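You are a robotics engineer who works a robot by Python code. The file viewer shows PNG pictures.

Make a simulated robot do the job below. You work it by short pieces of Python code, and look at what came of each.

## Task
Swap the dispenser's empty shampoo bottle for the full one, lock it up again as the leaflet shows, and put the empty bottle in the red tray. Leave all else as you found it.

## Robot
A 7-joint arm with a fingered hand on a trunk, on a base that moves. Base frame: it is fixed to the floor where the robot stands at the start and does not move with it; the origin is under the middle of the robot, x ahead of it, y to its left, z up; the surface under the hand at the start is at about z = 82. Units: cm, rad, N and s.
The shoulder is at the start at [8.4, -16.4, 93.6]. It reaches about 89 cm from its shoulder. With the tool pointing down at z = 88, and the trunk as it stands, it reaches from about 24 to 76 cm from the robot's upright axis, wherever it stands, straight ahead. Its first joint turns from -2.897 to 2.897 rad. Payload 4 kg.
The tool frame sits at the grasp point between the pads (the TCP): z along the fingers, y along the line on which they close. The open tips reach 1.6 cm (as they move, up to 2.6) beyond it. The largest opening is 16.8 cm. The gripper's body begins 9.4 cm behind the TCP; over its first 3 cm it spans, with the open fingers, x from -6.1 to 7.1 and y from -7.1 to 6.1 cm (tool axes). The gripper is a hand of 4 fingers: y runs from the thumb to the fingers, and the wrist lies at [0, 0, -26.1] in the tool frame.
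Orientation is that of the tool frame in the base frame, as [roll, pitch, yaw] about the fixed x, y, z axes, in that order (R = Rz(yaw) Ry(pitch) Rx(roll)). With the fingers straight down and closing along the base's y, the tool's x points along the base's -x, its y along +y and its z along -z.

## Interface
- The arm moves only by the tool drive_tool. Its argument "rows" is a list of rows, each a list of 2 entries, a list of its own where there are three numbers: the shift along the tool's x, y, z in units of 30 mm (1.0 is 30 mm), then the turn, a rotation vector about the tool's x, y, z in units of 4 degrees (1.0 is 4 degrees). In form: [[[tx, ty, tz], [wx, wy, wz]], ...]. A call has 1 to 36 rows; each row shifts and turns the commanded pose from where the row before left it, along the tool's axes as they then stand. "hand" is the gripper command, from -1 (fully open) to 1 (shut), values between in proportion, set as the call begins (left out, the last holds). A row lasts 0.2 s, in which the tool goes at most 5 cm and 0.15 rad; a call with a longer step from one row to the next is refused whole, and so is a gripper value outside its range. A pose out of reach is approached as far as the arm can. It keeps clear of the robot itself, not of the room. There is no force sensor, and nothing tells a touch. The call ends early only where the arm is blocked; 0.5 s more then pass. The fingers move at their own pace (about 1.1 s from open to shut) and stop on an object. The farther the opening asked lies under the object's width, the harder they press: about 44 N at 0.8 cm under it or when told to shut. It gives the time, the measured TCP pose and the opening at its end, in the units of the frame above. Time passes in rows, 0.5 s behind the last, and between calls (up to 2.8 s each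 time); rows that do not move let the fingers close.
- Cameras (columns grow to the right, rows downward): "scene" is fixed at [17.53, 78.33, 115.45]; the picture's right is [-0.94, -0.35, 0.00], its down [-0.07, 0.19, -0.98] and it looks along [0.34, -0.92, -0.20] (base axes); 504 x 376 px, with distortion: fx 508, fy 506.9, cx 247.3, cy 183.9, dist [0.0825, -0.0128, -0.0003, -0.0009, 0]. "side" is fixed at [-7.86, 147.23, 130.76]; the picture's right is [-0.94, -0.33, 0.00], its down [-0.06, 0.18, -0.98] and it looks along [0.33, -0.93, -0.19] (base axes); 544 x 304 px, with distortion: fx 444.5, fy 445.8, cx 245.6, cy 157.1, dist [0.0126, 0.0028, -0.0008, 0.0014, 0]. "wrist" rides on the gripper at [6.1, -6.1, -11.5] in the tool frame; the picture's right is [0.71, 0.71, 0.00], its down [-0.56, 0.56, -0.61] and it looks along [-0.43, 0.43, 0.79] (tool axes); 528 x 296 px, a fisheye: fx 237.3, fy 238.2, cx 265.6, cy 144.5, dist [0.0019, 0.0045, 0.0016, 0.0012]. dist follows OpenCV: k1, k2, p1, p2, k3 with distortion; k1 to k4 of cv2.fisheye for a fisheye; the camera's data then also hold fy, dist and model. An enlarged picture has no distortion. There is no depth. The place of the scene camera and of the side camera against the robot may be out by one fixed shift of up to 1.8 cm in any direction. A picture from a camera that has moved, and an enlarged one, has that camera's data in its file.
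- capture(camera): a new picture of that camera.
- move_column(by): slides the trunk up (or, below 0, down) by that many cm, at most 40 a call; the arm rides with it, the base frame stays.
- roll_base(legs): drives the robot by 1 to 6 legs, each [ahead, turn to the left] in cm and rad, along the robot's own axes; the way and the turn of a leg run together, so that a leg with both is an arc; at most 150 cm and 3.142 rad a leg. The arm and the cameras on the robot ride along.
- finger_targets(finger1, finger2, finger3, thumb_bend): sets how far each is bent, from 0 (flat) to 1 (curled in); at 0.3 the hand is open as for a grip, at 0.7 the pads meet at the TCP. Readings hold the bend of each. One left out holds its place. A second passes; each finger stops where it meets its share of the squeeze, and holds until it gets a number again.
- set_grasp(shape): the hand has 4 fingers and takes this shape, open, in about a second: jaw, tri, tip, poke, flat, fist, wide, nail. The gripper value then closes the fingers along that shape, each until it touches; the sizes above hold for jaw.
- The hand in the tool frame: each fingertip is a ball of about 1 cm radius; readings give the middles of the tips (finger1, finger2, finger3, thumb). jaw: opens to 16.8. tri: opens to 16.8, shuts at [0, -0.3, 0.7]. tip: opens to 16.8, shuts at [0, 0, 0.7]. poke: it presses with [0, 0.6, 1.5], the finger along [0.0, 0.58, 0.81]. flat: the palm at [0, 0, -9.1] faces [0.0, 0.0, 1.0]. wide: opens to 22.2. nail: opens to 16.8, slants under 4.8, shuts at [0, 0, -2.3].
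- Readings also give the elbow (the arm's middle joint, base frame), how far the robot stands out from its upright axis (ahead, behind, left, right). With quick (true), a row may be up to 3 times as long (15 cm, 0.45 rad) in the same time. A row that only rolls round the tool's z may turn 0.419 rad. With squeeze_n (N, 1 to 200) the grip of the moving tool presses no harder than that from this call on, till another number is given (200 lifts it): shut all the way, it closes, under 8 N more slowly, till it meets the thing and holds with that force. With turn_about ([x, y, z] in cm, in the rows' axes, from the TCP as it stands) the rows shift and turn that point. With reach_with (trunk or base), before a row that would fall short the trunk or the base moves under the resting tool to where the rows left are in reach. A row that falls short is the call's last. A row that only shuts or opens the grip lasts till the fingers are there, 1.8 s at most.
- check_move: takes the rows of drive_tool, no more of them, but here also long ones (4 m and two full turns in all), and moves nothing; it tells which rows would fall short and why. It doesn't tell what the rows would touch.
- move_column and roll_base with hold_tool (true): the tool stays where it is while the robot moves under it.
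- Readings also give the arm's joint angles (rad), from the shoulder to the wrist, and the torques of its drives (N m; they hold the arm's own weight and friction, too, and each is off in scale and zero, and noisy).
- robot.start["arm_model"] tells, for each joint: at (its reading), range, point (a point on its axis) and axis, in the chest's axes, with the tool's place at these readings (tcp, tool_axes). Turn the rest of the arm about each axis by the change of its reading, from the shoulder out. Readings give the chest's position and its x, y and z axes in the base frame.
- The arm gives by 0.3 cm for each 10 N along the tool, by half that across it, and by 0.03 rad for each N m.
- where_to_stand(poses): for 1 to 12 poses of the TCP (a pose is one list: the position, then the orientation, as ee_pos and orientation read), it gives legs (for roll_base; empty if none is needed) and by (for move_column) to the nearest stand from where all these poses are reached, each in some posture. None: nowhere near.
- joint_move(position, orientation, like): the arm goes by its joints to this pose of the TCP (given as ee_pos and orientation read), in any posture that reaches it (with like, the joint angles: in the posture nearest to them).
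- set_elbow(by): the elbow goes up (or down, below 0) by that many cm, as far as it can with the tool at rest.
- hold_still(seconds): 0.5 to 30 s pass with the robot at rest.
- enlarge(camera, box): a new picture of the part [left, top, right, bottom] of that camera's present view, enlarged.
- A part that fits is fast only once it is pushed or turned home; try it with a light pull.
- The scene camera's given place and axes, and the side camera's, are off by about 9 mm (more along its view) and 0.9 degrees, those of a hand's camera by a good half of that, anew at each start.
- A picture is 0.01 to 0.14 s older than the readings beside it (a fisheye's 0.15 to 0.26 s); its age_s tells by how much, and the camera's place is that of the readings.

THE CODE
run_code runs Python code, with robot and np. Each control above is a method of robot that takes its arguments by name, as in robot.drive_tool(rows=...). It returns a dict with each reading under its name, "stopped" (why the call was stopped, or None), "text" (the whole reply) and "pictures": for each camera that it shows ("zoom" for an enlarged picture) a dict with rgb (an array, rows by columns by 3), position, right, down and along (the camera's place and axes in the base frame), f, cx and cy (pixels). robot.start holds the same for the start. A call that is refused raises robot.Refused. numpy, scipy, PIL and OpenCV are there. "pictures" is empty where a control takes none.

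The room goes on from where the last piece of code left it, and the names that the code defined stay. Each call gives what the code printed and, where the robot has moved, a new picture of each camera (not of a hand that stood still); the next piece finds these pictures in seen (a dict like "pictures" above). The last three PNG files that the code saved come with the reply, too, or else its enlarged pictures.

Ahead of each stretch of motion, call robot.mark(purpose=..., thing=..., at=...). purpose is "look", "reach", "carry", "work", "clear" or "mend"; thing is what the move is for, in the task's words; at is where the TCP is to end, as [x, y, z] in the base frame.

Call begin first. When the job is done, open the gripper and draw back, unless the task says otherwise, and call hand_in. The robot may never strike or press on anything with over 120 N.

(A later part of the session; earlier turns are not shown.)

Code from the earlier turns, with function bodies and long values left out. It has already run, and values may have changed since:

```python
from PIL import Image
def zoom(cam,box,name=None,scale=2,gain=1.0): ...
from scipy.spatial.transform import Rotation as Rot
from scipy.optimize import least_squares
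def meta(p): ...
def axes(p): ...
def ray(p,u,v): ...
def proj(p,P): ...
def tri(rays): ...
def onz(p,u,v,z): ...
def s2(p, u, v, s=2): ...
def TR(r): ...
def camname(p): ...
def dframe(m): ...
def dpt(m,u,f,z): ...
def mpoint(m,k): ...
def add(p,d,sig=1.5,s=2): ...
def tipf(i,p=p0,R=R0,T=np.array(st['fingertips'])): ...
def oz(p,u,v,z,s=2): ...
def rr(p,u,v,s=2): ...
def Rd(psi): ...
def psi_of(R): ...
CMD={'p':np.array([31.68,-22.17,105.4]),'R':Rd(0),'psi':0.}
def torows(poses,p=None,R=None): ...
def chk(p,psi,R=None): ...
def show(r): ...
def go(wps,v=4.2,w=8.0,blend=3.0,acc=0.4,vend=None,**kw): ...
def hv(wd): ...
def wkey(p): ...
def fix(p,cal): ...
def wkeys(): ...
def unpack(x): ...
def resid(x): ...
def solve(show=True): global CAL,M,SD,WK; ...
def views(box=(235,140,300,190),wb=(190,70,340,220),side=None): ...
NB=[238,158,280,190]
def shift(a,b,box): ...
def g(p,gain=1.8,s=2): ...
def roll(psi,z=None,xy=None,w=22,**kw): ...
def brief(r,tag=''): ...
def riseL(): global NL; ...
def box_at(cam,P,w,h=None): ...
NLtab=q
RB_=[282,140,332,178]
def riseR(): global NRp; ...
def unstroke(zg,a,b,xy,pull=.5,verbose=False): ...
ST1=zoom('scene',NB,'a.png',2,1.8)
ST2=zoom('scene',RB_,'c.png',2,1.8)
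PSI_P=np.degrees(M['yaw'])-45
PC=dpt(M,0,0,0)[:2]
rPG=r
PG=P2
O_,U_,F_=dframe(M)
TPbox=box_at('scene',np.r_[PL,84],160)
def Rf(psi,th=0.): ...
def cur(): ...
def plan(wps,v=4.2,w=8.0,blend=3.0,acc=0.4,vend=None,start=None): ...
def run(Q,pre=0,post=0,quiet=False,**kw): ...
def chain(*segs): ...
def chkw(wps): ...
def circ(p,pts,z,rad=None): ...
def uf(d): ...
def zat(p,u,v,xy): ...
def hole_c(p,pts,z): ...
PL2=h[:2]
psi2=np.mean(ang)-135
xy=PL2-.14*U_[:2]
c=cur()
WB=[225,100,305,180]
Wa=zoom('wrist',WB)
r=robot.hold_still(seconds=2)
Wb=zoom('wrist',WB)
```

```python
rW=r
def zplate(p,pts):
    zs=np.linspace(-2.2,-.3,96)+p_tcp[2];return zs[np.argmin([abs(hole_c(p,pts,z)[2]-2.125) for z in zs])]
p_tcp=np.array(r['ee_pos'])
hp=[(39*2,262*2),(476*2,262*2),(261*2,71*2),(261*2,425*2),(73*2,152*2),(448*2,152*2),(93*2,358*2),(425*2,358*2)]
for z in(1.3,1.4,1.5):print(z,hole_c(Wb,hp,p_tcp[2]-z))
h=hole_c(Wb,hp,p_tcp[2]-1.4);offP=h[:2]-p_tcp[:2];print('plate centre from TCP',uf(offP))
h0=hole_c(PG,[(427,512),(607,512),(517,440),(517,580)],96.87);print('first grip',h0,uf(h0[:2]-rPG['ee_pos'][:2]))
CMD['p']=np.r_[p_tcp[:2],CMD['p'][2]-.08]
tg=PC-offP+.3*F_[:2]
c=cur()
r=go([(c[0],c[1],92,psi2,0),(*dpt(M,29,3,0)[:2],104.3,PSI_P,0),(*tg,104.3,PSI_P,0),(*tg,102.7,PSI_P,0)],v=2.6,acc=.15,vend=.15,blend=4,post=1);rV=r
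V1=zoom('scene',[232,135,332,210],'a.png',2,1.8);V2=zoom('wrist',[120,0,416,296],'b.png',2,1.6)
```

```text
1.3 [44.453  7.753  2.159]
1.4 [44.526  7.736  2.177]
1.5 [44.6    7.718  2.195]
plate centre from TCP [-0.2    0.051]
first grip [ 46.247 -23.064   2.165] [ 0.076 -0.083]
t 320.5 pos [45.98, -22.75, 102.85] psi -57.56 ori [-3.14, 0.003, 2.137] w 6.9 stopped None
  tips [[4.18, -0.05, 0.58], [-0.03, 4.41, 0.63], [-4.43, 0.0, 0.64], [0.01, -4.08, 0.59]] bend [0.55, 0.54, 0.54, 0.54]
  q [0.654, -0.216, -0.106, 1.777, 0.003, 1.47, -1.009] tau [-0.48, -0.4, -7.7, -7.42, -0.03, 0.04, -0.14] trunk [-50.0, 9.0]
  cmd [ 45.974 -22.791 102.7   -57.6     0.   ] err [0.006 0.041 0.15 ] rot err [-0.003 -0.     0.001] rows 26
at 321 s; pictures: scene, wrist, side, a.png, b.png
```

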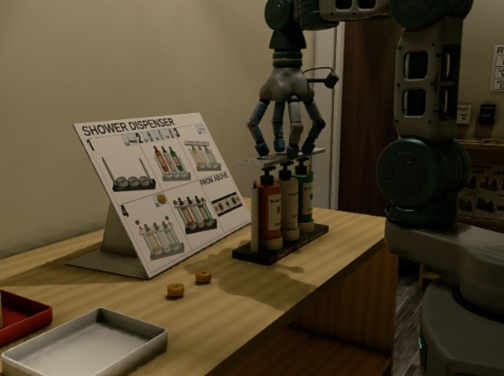

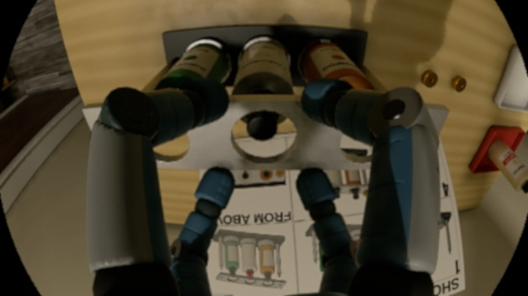

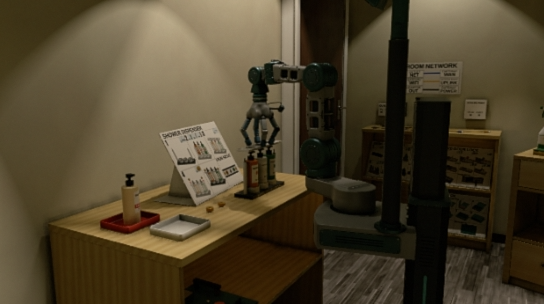

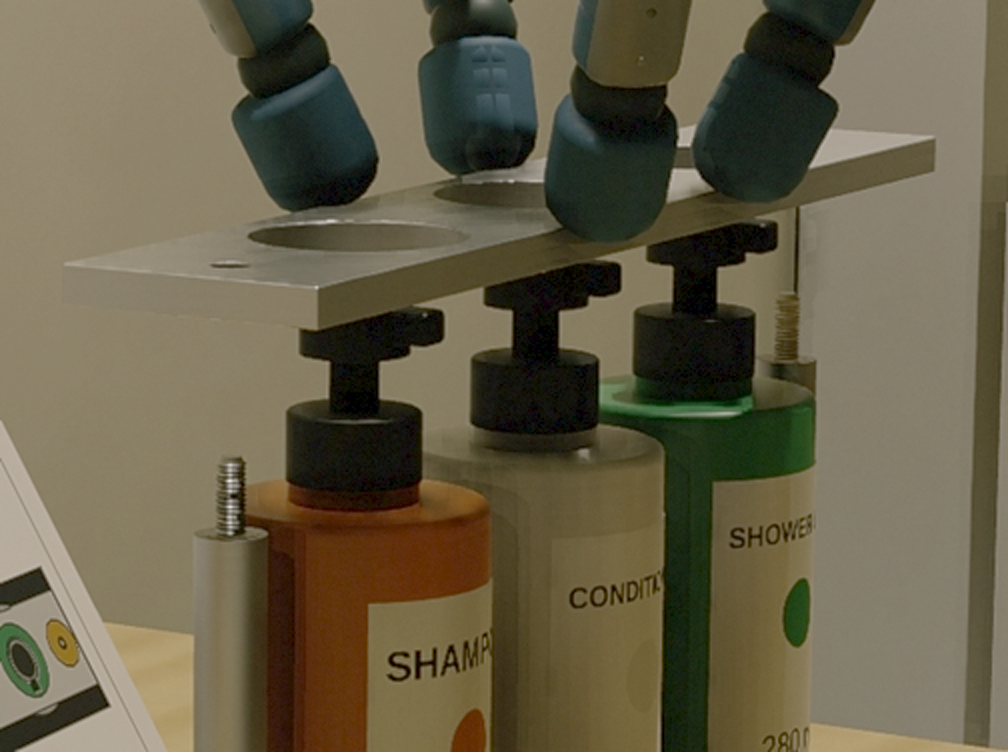

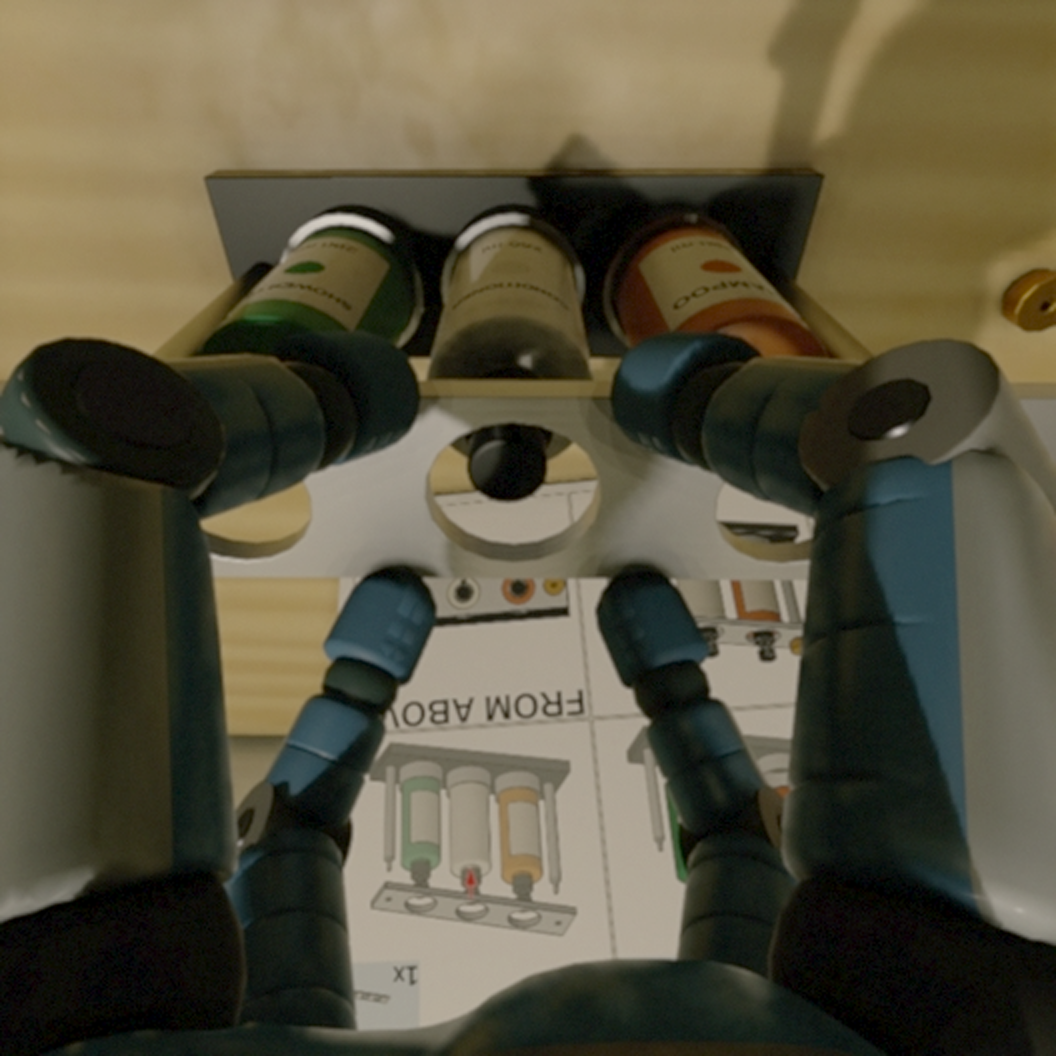

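```python
Wc=zoom('wrist',WB)
Image.fromarray(np.hstack([g(Wb,1.6,1),g(Wc,1.6,1)])).save('b.png')
V3=zoom('scene',[236,150,278,182],'a.png',2,1.8);V4=zoom('scene',[292,140,334,172],'c.png',2,1.8)
```

```text
at 321 s; pictures: b.png, a.png, c.png
```

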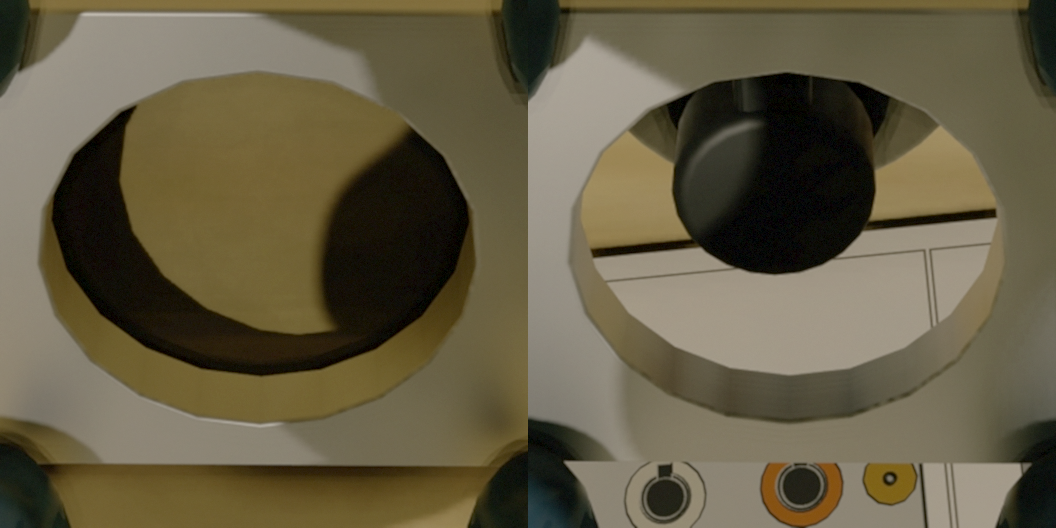

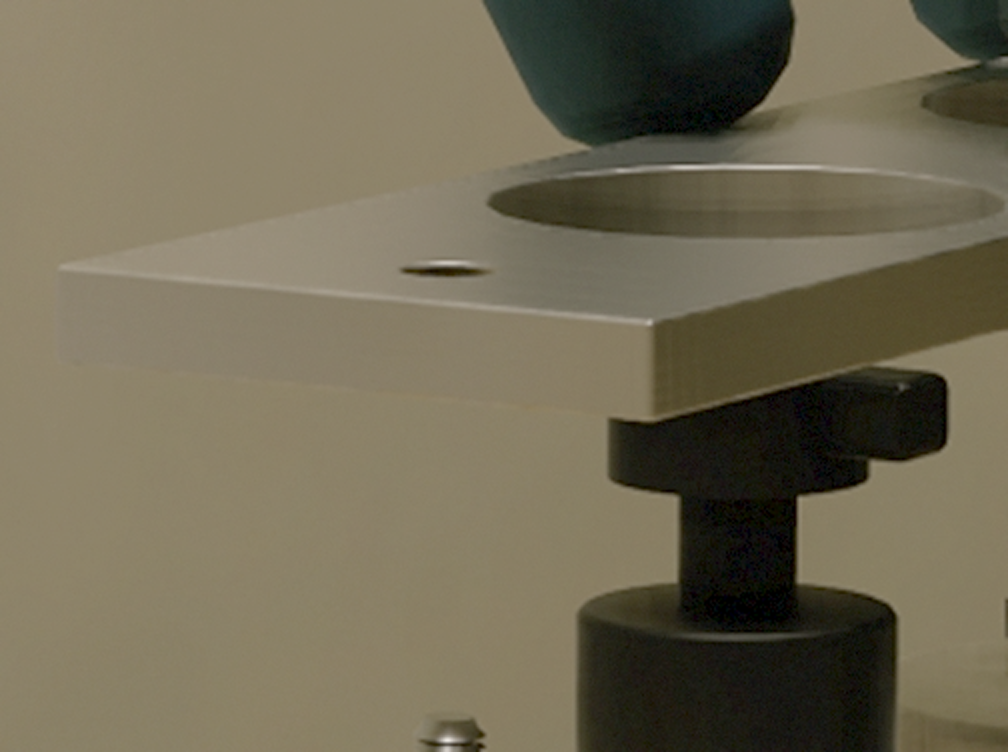

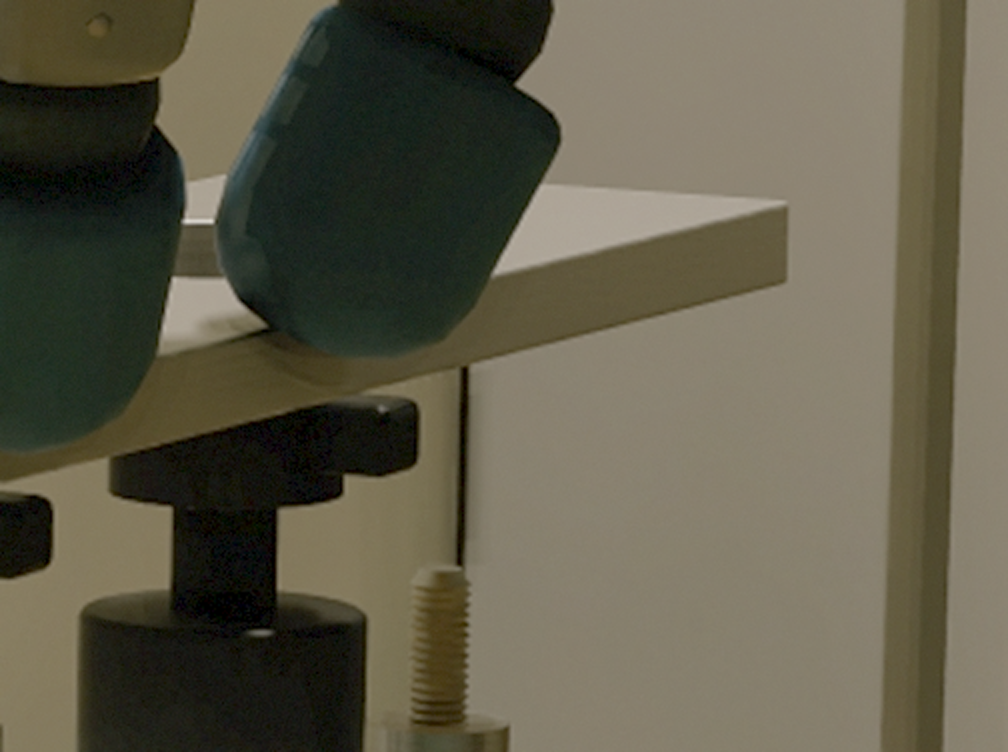

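```python
LP,WP_,TP_=M['Lp']/2,M['Wp']/2,M['Tp']
PP={'BLt':(LP,-WP_,0),'FLt':(LP,WP_,0),'FLb':(LP,WP_,-TP_),'BLb':(LP,-WP_,-TP_),'FRt':(-LP,WP_,0),'FRb':(-LP,WP_,-TP_),'hL':(M['Dn'],0,0)}
def ppt(x,k):
    a=np.array(PP[k] if isinstance(k,str) else k);v=a[0]*U_+a[1]*F_+[0,0,a[2]]
    Rm=Rot.from_rotvec(x[3]*np.array([0,0,1.])+x[4]*F_+x[5]*U_).as_matrix()
    return dpt(M,x[0],x[1],M['Zp']+x[2])+Rm@v
def pfit(obs,u0):
    def res(x):
        e=[(proj(fix(p,CAL),ppt(x,k))[0]*2+.5-np.array(uv))/(2*p['f']/100)/.02 for p,k,uv in obs]
        return np.r_[np.ravel(e),(x[0]-u0)/.01]
    s=least_squares(res,np.zeros(6));return s.x,round(s.fun.std(),2)
ref,_=pfit([(ST1,'BLt',(15,607)),(ST1,'FLt',(605,684)),(ST1,'hL',(405,613)),(ST2,'FRt',(845,546)),(ST2,'FRb',(843,609))],0);print('seated',ref,_)
hc=hole_c(Wc,[((571-528)*2,262*2),((1004-528)*2,262*2),((790-528)*2,72*2),((790-528)*2,423*2)],rV['ee_pos'][2]-1.43)
pc=oz(Wc,(774-528)*2,190*2,99.9);print(hc,pc,'hole from pump',uf(hc[:2]-pc[:2]),'hole from model',uf(hc[:2]-PC))
u0=uf(hc[:2]-pc[:2])[0]
x,_=pfit([(V3,'BLt',(58,267)),(V3,'FLt',(654,321)),(V3,'FLb',(654,422)),(V3,'hL',(446,268)),(V4,'FRt',(788,204)),(V4,'FRb',(787,282))],u0);print(x-ref,_)
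```

```text
seated [ 0.     0.018  0.01  -0.    -0.    -0.004] 0.32
[ 45.889 -22.83    2.13 ] [ 46.021 -23.018  99.9  ] hole from pump [0.155 0.169] hole from model [0.143 0.323]
[ 0.155  0.107  4.333 -0.002 -0.002  0.006] 0.84
at 321 s; pictures: none, as the robot has not moved
```

```python
c=cur();a=c[:2]-.15*U_[:2]+.17*F_[:2];b=a-.3*F_[:2]
r=go([(*a,102.35,PSI_P+.1,0),(*a,100.3,PSI_P+.1,0),(*b,100.05,PSI_P+.1,0)],v=.5,acc=.5,blend=.15,post=2);rV=r
Wc=zoom('wrist',[225,90,305,170],'b.png',2,1.8)
V3=zoom('scene',NB,'a.png',2,1.8);V4=zoom('scene',RB_,'c.png',2,1.8)
```

```text
t 322.4 pos [46.02, -22.99, 100.13] psi -57.56 ori [-3.141, 0.001, 2.137] w 6.91 stopped None
  tips [[4.18, -0.05, 0.58], [-0.03, 4.41, 0.63], [-4.43, 0.0, 0.64], [0.01, -4.08, 0.59]] bend [0.55, 0.54, 0.54, 0.54]
  q [0.661, -0.218, -0.099, 1.864, 0.002, 1.375, -1.011] tau [-0.36, -0.09, -7.84, -7.21, -0.13, 0.09, -0.07] trunk [-50.0, 9.0]
  cmd [ 46.069 -22.966 100.05  -57.5     0.   ] err [-0.049 -0.024  0.08 ] rot err [-0.001 -0.    -0.001] rows 9
at 322 s; pictures: scene, wrist, side, b.png, a.png, c.png
```

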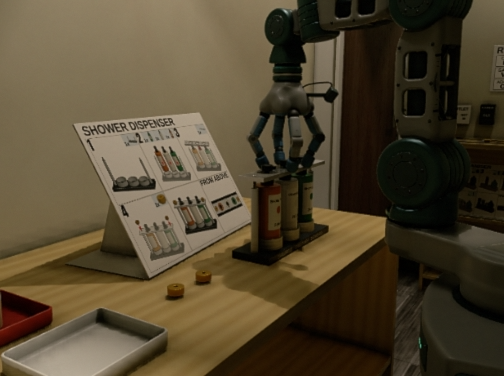

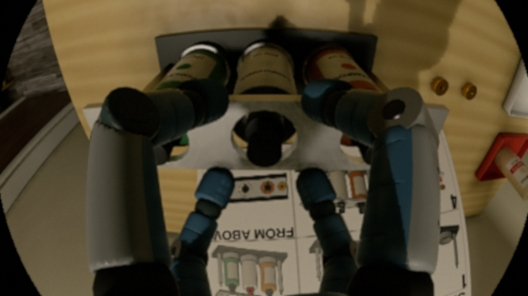

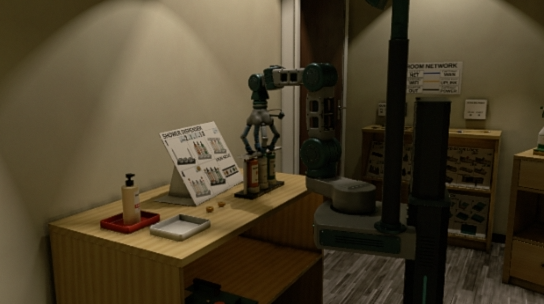

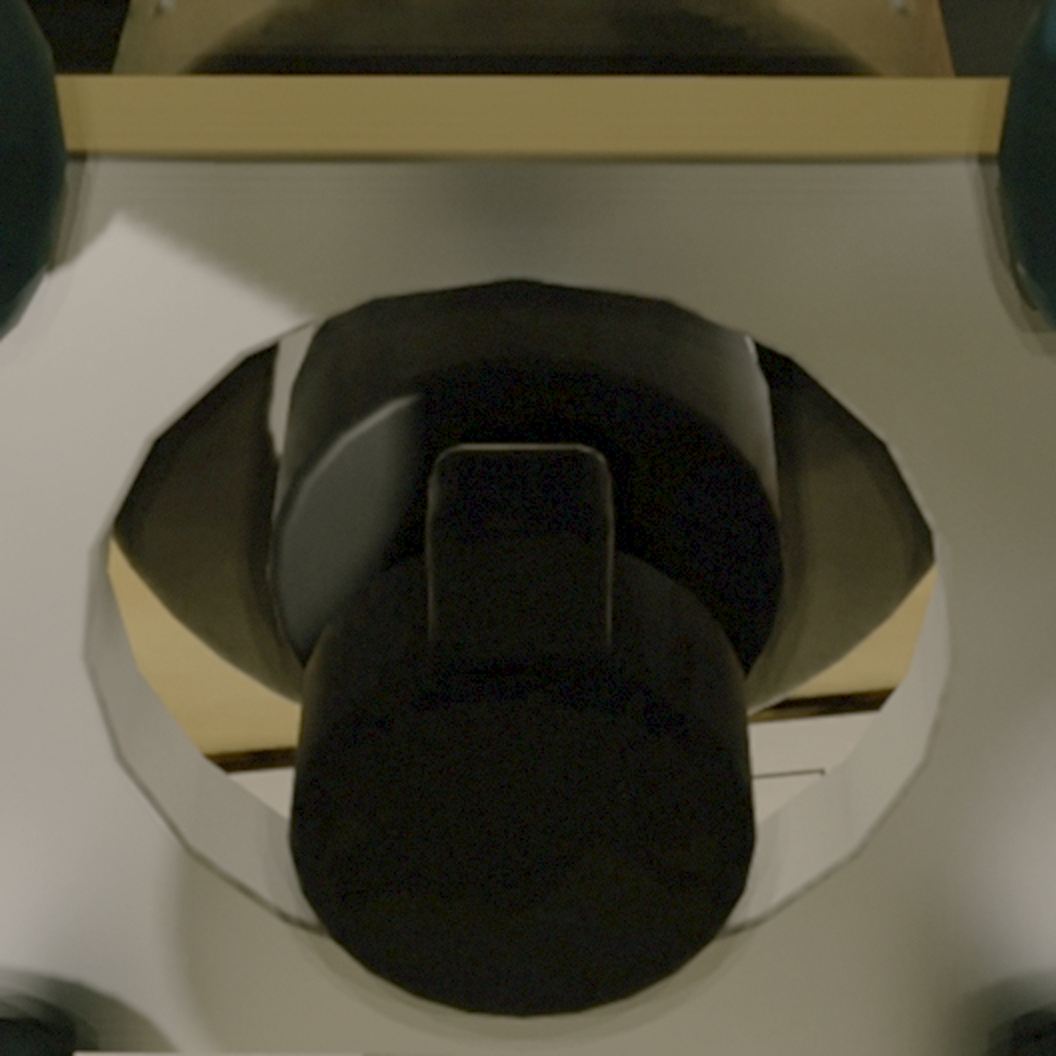

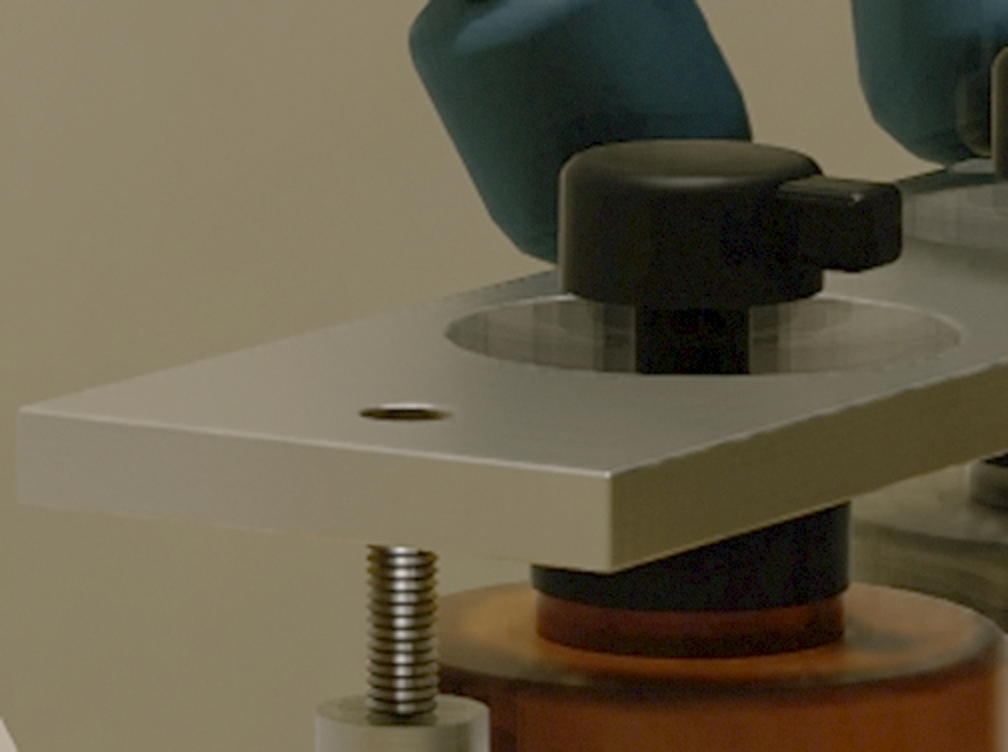

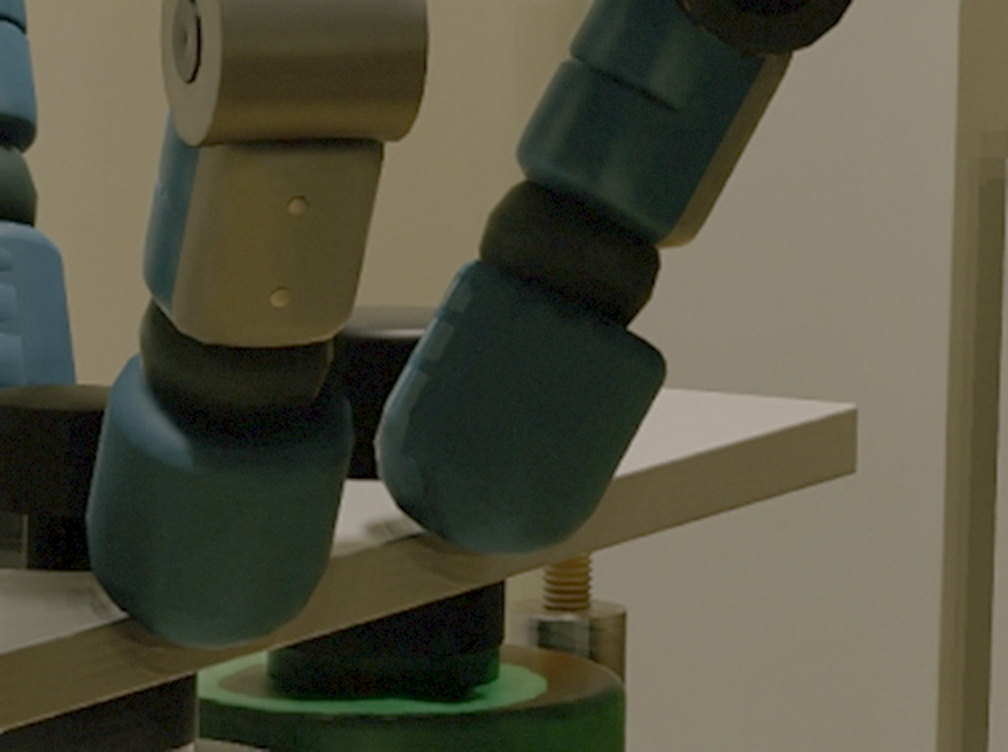

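```python
hc=hole_c(Wc,[(84,655),(951,660),(520,279),(153,440),(886,445),(188,851),(858,853)],96.87+1.65)
pc=oz(Wc,522,860,99.9);print(hc,pc,'hole from pump',uf(hc[:2]-pc[:2]))
col=oz(Wc,527,570,98.2);print('hole from collar',uf(hc[:2]-col[:2]))
u0=uf(hc[:2]-pc[:2])[0]
x,_=pfit([(V3,'BLt',(19,411)),(V3,'FLt',(611,473)),(V3,'FLb',(611,572)),(V3,'hL',(406,412)),(V4,'FRt',(857,406)),(V4,'FRb',(856,471))],u0);print(np.round(x-ref,4),_)
for s in(1,-1):print('stud',s,uf(ppt(x,(s*M['Dn'],0,-TP_))-ppt(ref,(s*M['Dn'],0,-TP_))))
```

```text
[ 46.089 -23.065   2.177] [ 46.228 -23.071  99.9  ] hole from pump [-0.025  0.137]
hole from collar [-0.036 -0.325]
[-0.025  0.057  1.611 -0.003 -0.002  0.01 ] 0.62
stud 1 [-0.023  0.033]
stud -1 [-0.023  0.096]
at 322 s; pictures: none, as the robot has not moved
```

```python
c=cur();b=c[:2]+.02*U_[:2]-.06*F_[:2]
r=go([(*b,99.95,c[3]+.15,0),(*b,99.3,c[3]+.15,0)],v=.22,acc=.6,blend=.05,post=1)
V3=zoom('scene',NB,'a.png',2,1.8);V4=zoom('scene',RB_,'c.png',2,1.8)
```

```text
t 323.7 pos [46.15, -22.94, 99.46] psi -57.16 ori [-3.141, 0.001, 2.144] w 6.91 stopped None
  tips [[4.18, -0.05, 0.58], [-0.03, 4.41, 0.63], [-4.43, 0.0, 0.64], [0.01, -4.08, 0.59]] bend [0.55, 0.54, 0.54, 0.54]
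  q [0.66, -0.22, -0.096, 1.885, 0.002, 1.351, -1.012] tau [-0.6, -0.33, -7.86, -7.45, -0.01, 0.14, -0.12] trunk [-50.0, 9.0]
  cmd [ 46.132 -22.959  99.3   -57.35    0.   ] err [0.018 0.019 0.16 ] rot err [-0.001 -0.     0.003] rows 6
at 324 s; pictures: scene, wrist, side, a.png, c.png
```

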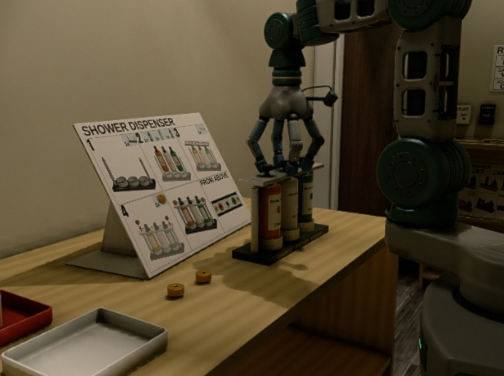

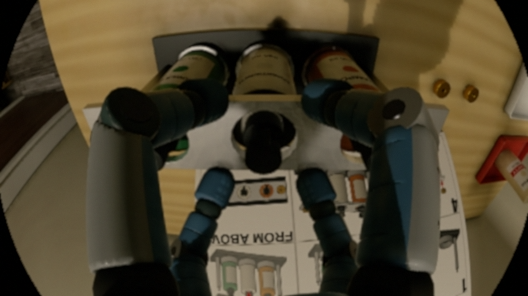

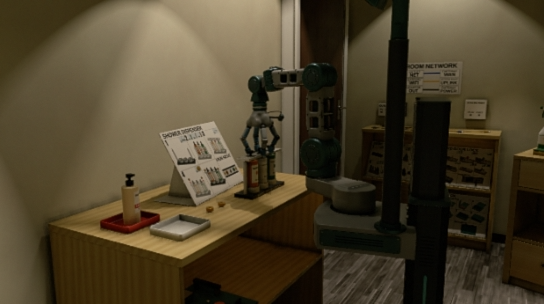

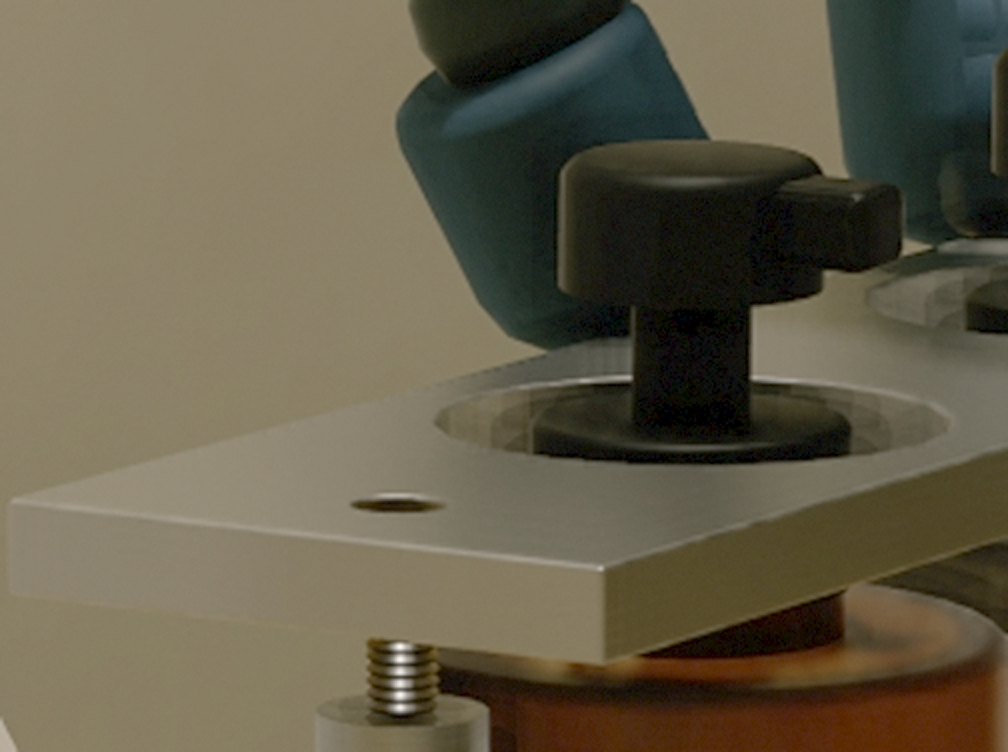

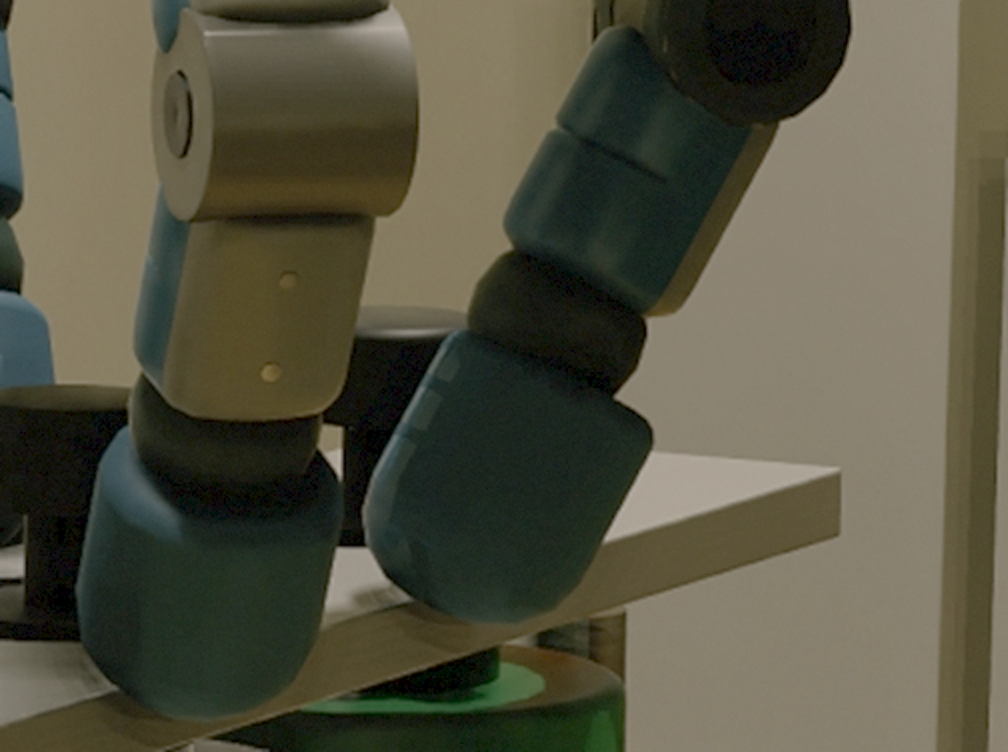

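```python
c=cur();b=c[:2]+.04*F_[:2]
r=go([(*b,98.33,c[3],0)],v=.35,acc=.6,post=1)
robot.mark(purpose='clear',thing='top plate',at=[*map(float,PC),103.5])
r=run([cur()],hand=hv(14.7))
V3=zoom('scene',NB,'a.png',2,1.8);V4=zoom('scene',RB_,'c.png',2,1.8);V2=zoom('wrist',[120,0,416,296],'b.png',2,1.6)
```

```text
t 324.8 pos [46.09, -22.88, 98.38] psi -57.27 ori [-3.141, 0.003, 2.142] w 6.91 stopped None
  tips [[4.12, 0.07, 0.58], [-0.03, 4.41, 0.63], [-4.43, 0.0, 0.64], [0.01, -4.08, 0.59]] bend [0.55, 0.54, 0.54, 0.54]
  q [0.66, -0.223, -0.096, 1.916, 0.007, 1.318, -1.012] tau [-0.75, -0.3, -6.96, -6.85, -0.47, 0.42, -0.14] trunk [-50.0, 9.0]
  cmd [ 46.092 -22.95   98.33  -57.35    0.   ] err [-0.002  0.07   0.05 ] rot err [-0.003 -0.001  0.001] rows 5
t 325.9 pos [46.08, -22.89, 98.31] psi -57.16 ori [-3.141, 0.001, 2.144] w 14.64 stopped None
  tips [[8.42, -0.04, 0.66], [-0.02, 8.4, 0.57], [-8.34, 0.03, 0.63], [0.02, -8.35, 0.65]] bend [0.35, 0.35, 0.34, 0.35]
  q [0.661, -0.222, -0.094, 1.918, 0.002, 1.316, -1.012] tau [-0.32, -0.14, -6.76, -7.08, -0.14, 0.12, -0.09] trunk [-50.0, 9.0]
  cmd [ 46.092 -22.95   98.33  -57.35    0.   ] err [-0.012  0.06  -0.02 ] rot err [-0.001 -0.     0.003] rows 1
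at 326 s; pictures: scene, wrist, side, a.png, c.png, b.png
```

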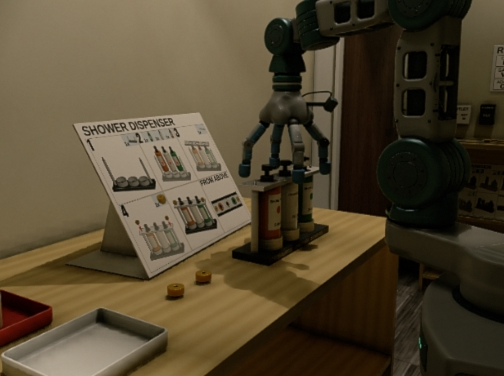

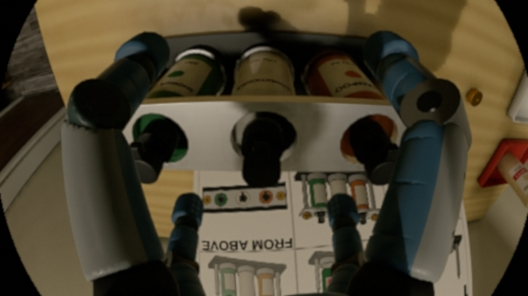

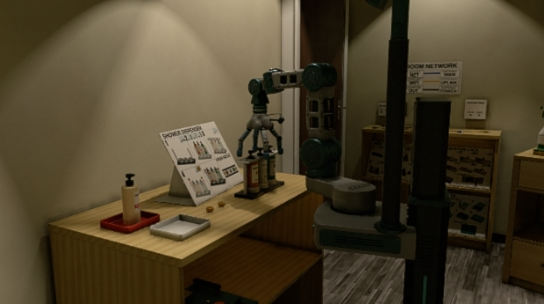

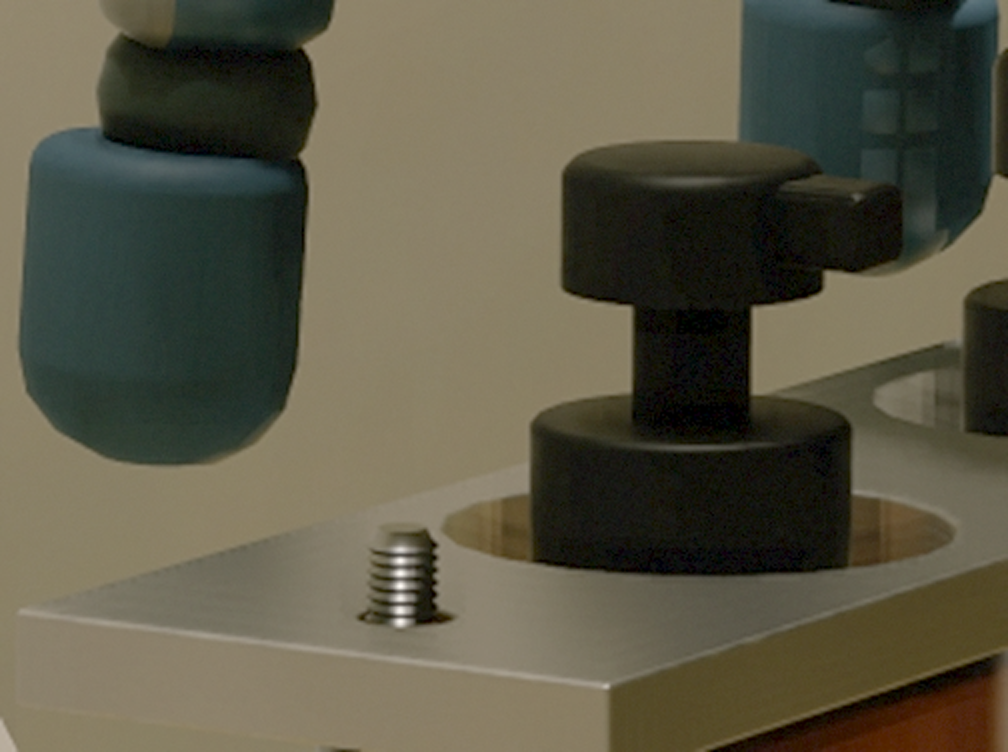

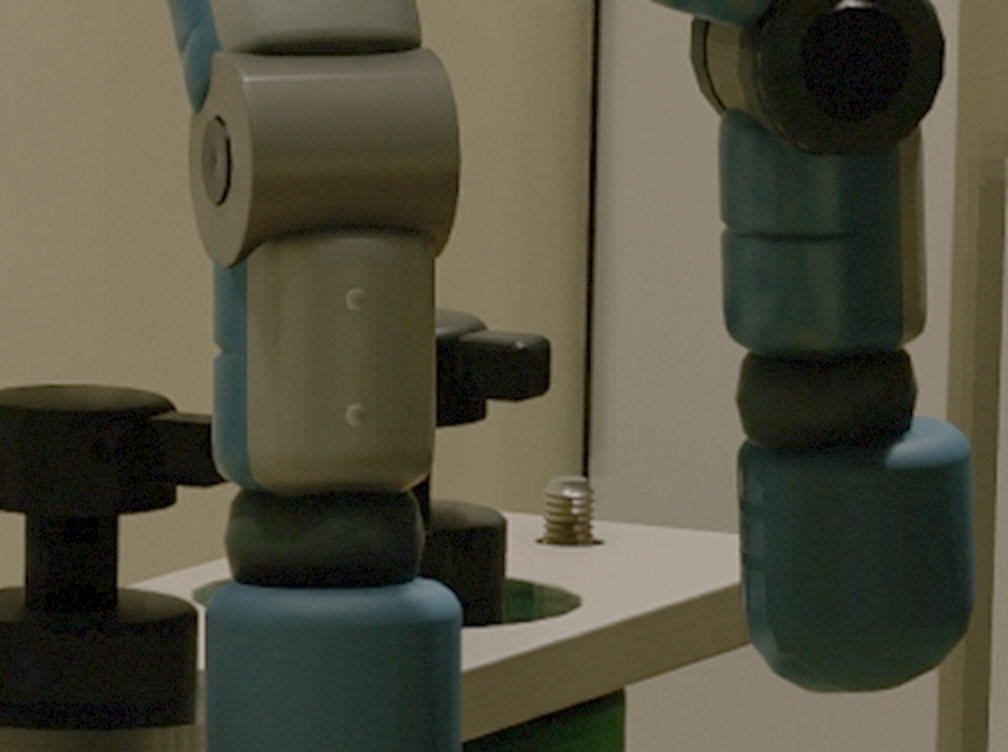

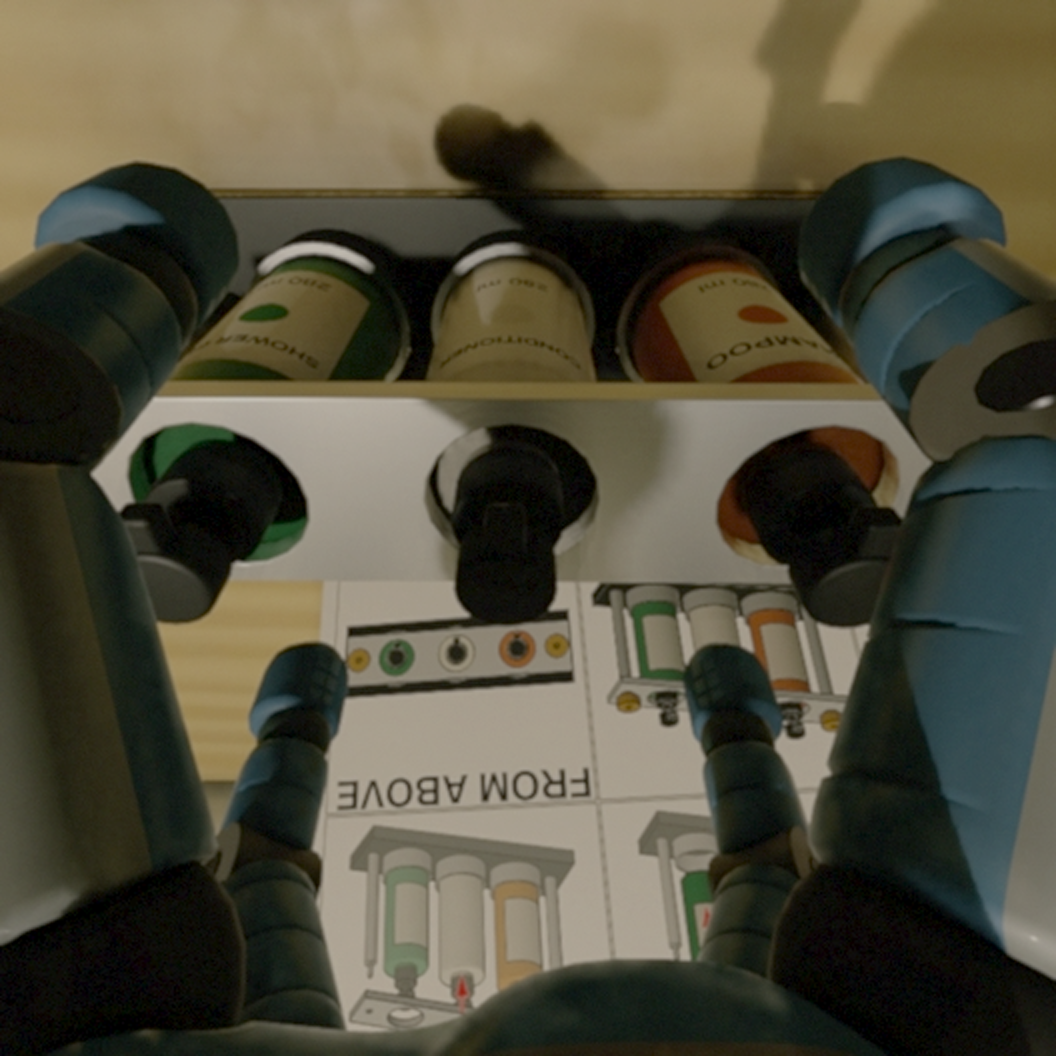

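```python
robot.mark(purpose='reach',thing='left thumb nut',at=[float(NLtab[0]),float(NLtab[1]),84.15])
c=cur()
r=go([(c[0],c[1],104.2,c[3],0)],v=3,acc=.4,vend=.5,quiet=True,squeeze_n=15)
r=robot.finger_targets(finger1=0.6,finger2=0.35,finger3=0.6,thumb_bend=0.15)
r=go([(*dpt(M,25,-1,0)[:2],104.2,-150,0),(*NLtab[:2],94,-150,0),(*NLtab[:2],86,-150,0)],v=3.4,acc=.3,vend=.2,blend=3,post=1);rN=r
K2=zoom('wrist',[190,70,340,220],'b.png',2,1.6)
```

```text
t 332.8 pos [53.02, 2.11, 85.99] psi -149.75 ori [3.138, 0.002, 0.528] w 10.21 stopped None
  tips [[3.11, 0.04, 0.67], [-0.01, 8.29, 0.6], [-3.06, 0.02, 0.59], [-0.02, -11.18, -0.36]] bend [0.6, 0.35, 0.6, 0.15]
  q [-0.077, 0.049, 0.094, 2.164, 0.005, 0.885, 1.068] tau [-0.63, -0.17, -8.84, -5.71, -0.2, -0.03, -0.08] trunk [-50.0, 9.0]
  cmd [  53.145    1.909   86.    -150.       0.   ] err [-0.125  0.201 -0.01 ] rot err [-0.004 -0.     0.004] rows 21
at 333 s; pictures: scene, wrist, side, b.png
```

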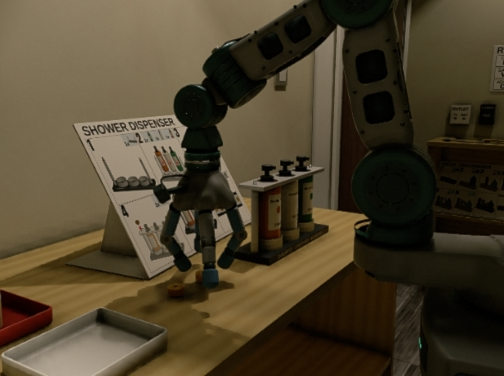

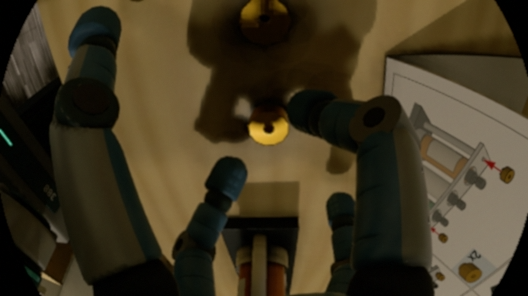

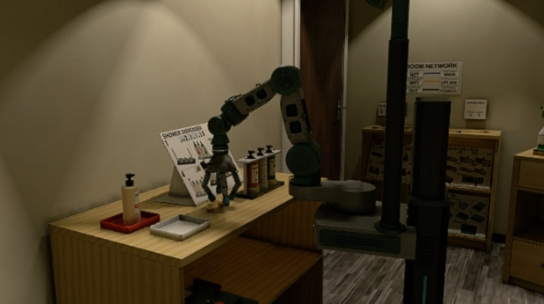

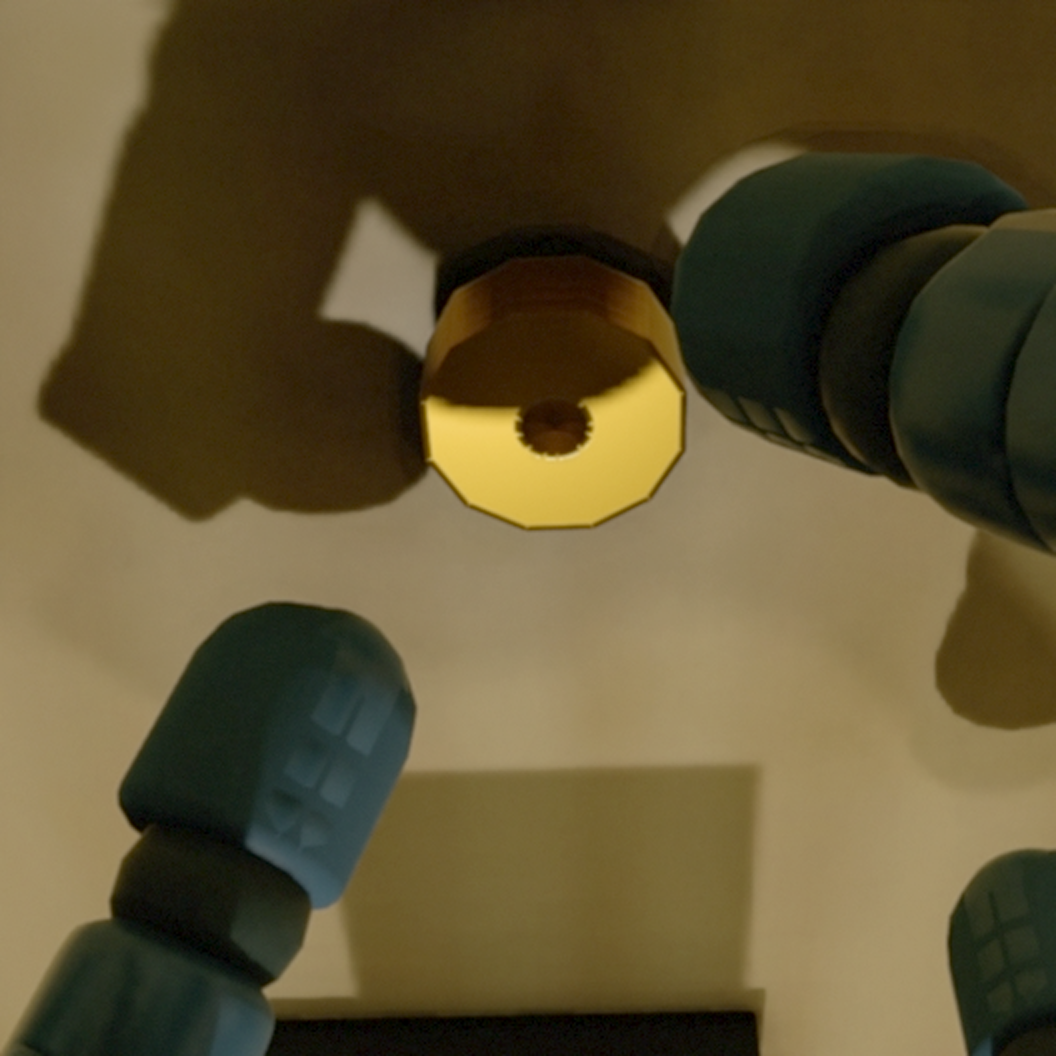

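```python
q=oz(K2,554,427,83.574);off=q-np.array(rN['ee_pos']);print(q,off)
CMD['p']=np.r_[np.array(rN['ee_pos'])[:2],CMD['p'][2]]
tgt=q[:2]+[.02,.05]
r=go([(*tgt,85,-165,0),(*tgt,84.15,-165,0)],v=.7,acc=.5,blend=.3,post=1);rN=r
K2=zoom('wrist',[190,70,340,220],'b.png',2,1.6)
```

```text
[53.17   1.962 83.574] [ 0.15  -0.148 -2.416]
t 334.0 pos [53.25, 1.9, 84.24] psi -164.82 ori [-3.141, 0.003, 0.265] w 10.21 stopped None
  tips [[3.11, 0.04, 0.67], [-0.01, 8.29, 0.6], [-3.06, 0.02, 0.59], [-0.02, -11.18, -0.36]] bend [0.6, 0.35, 0.6, 0.15]
  q [-0.113, 0.113, 0.143, 2.173, 0.003, 0.827, 1.304] tau [-0.43, -0.21, -9.07, -5.59, -0.14, -0.02, -0.13] trunk [-50.0, 9.0]
  cmd [  53.19     2.012   84.15  -165.       0.   ] err [ 0.06  -0.112  0.09 ] rot err [-0.     0.003  0.003] rows 5
at 334 s; pictures: scene, wrist, side, b.png
```

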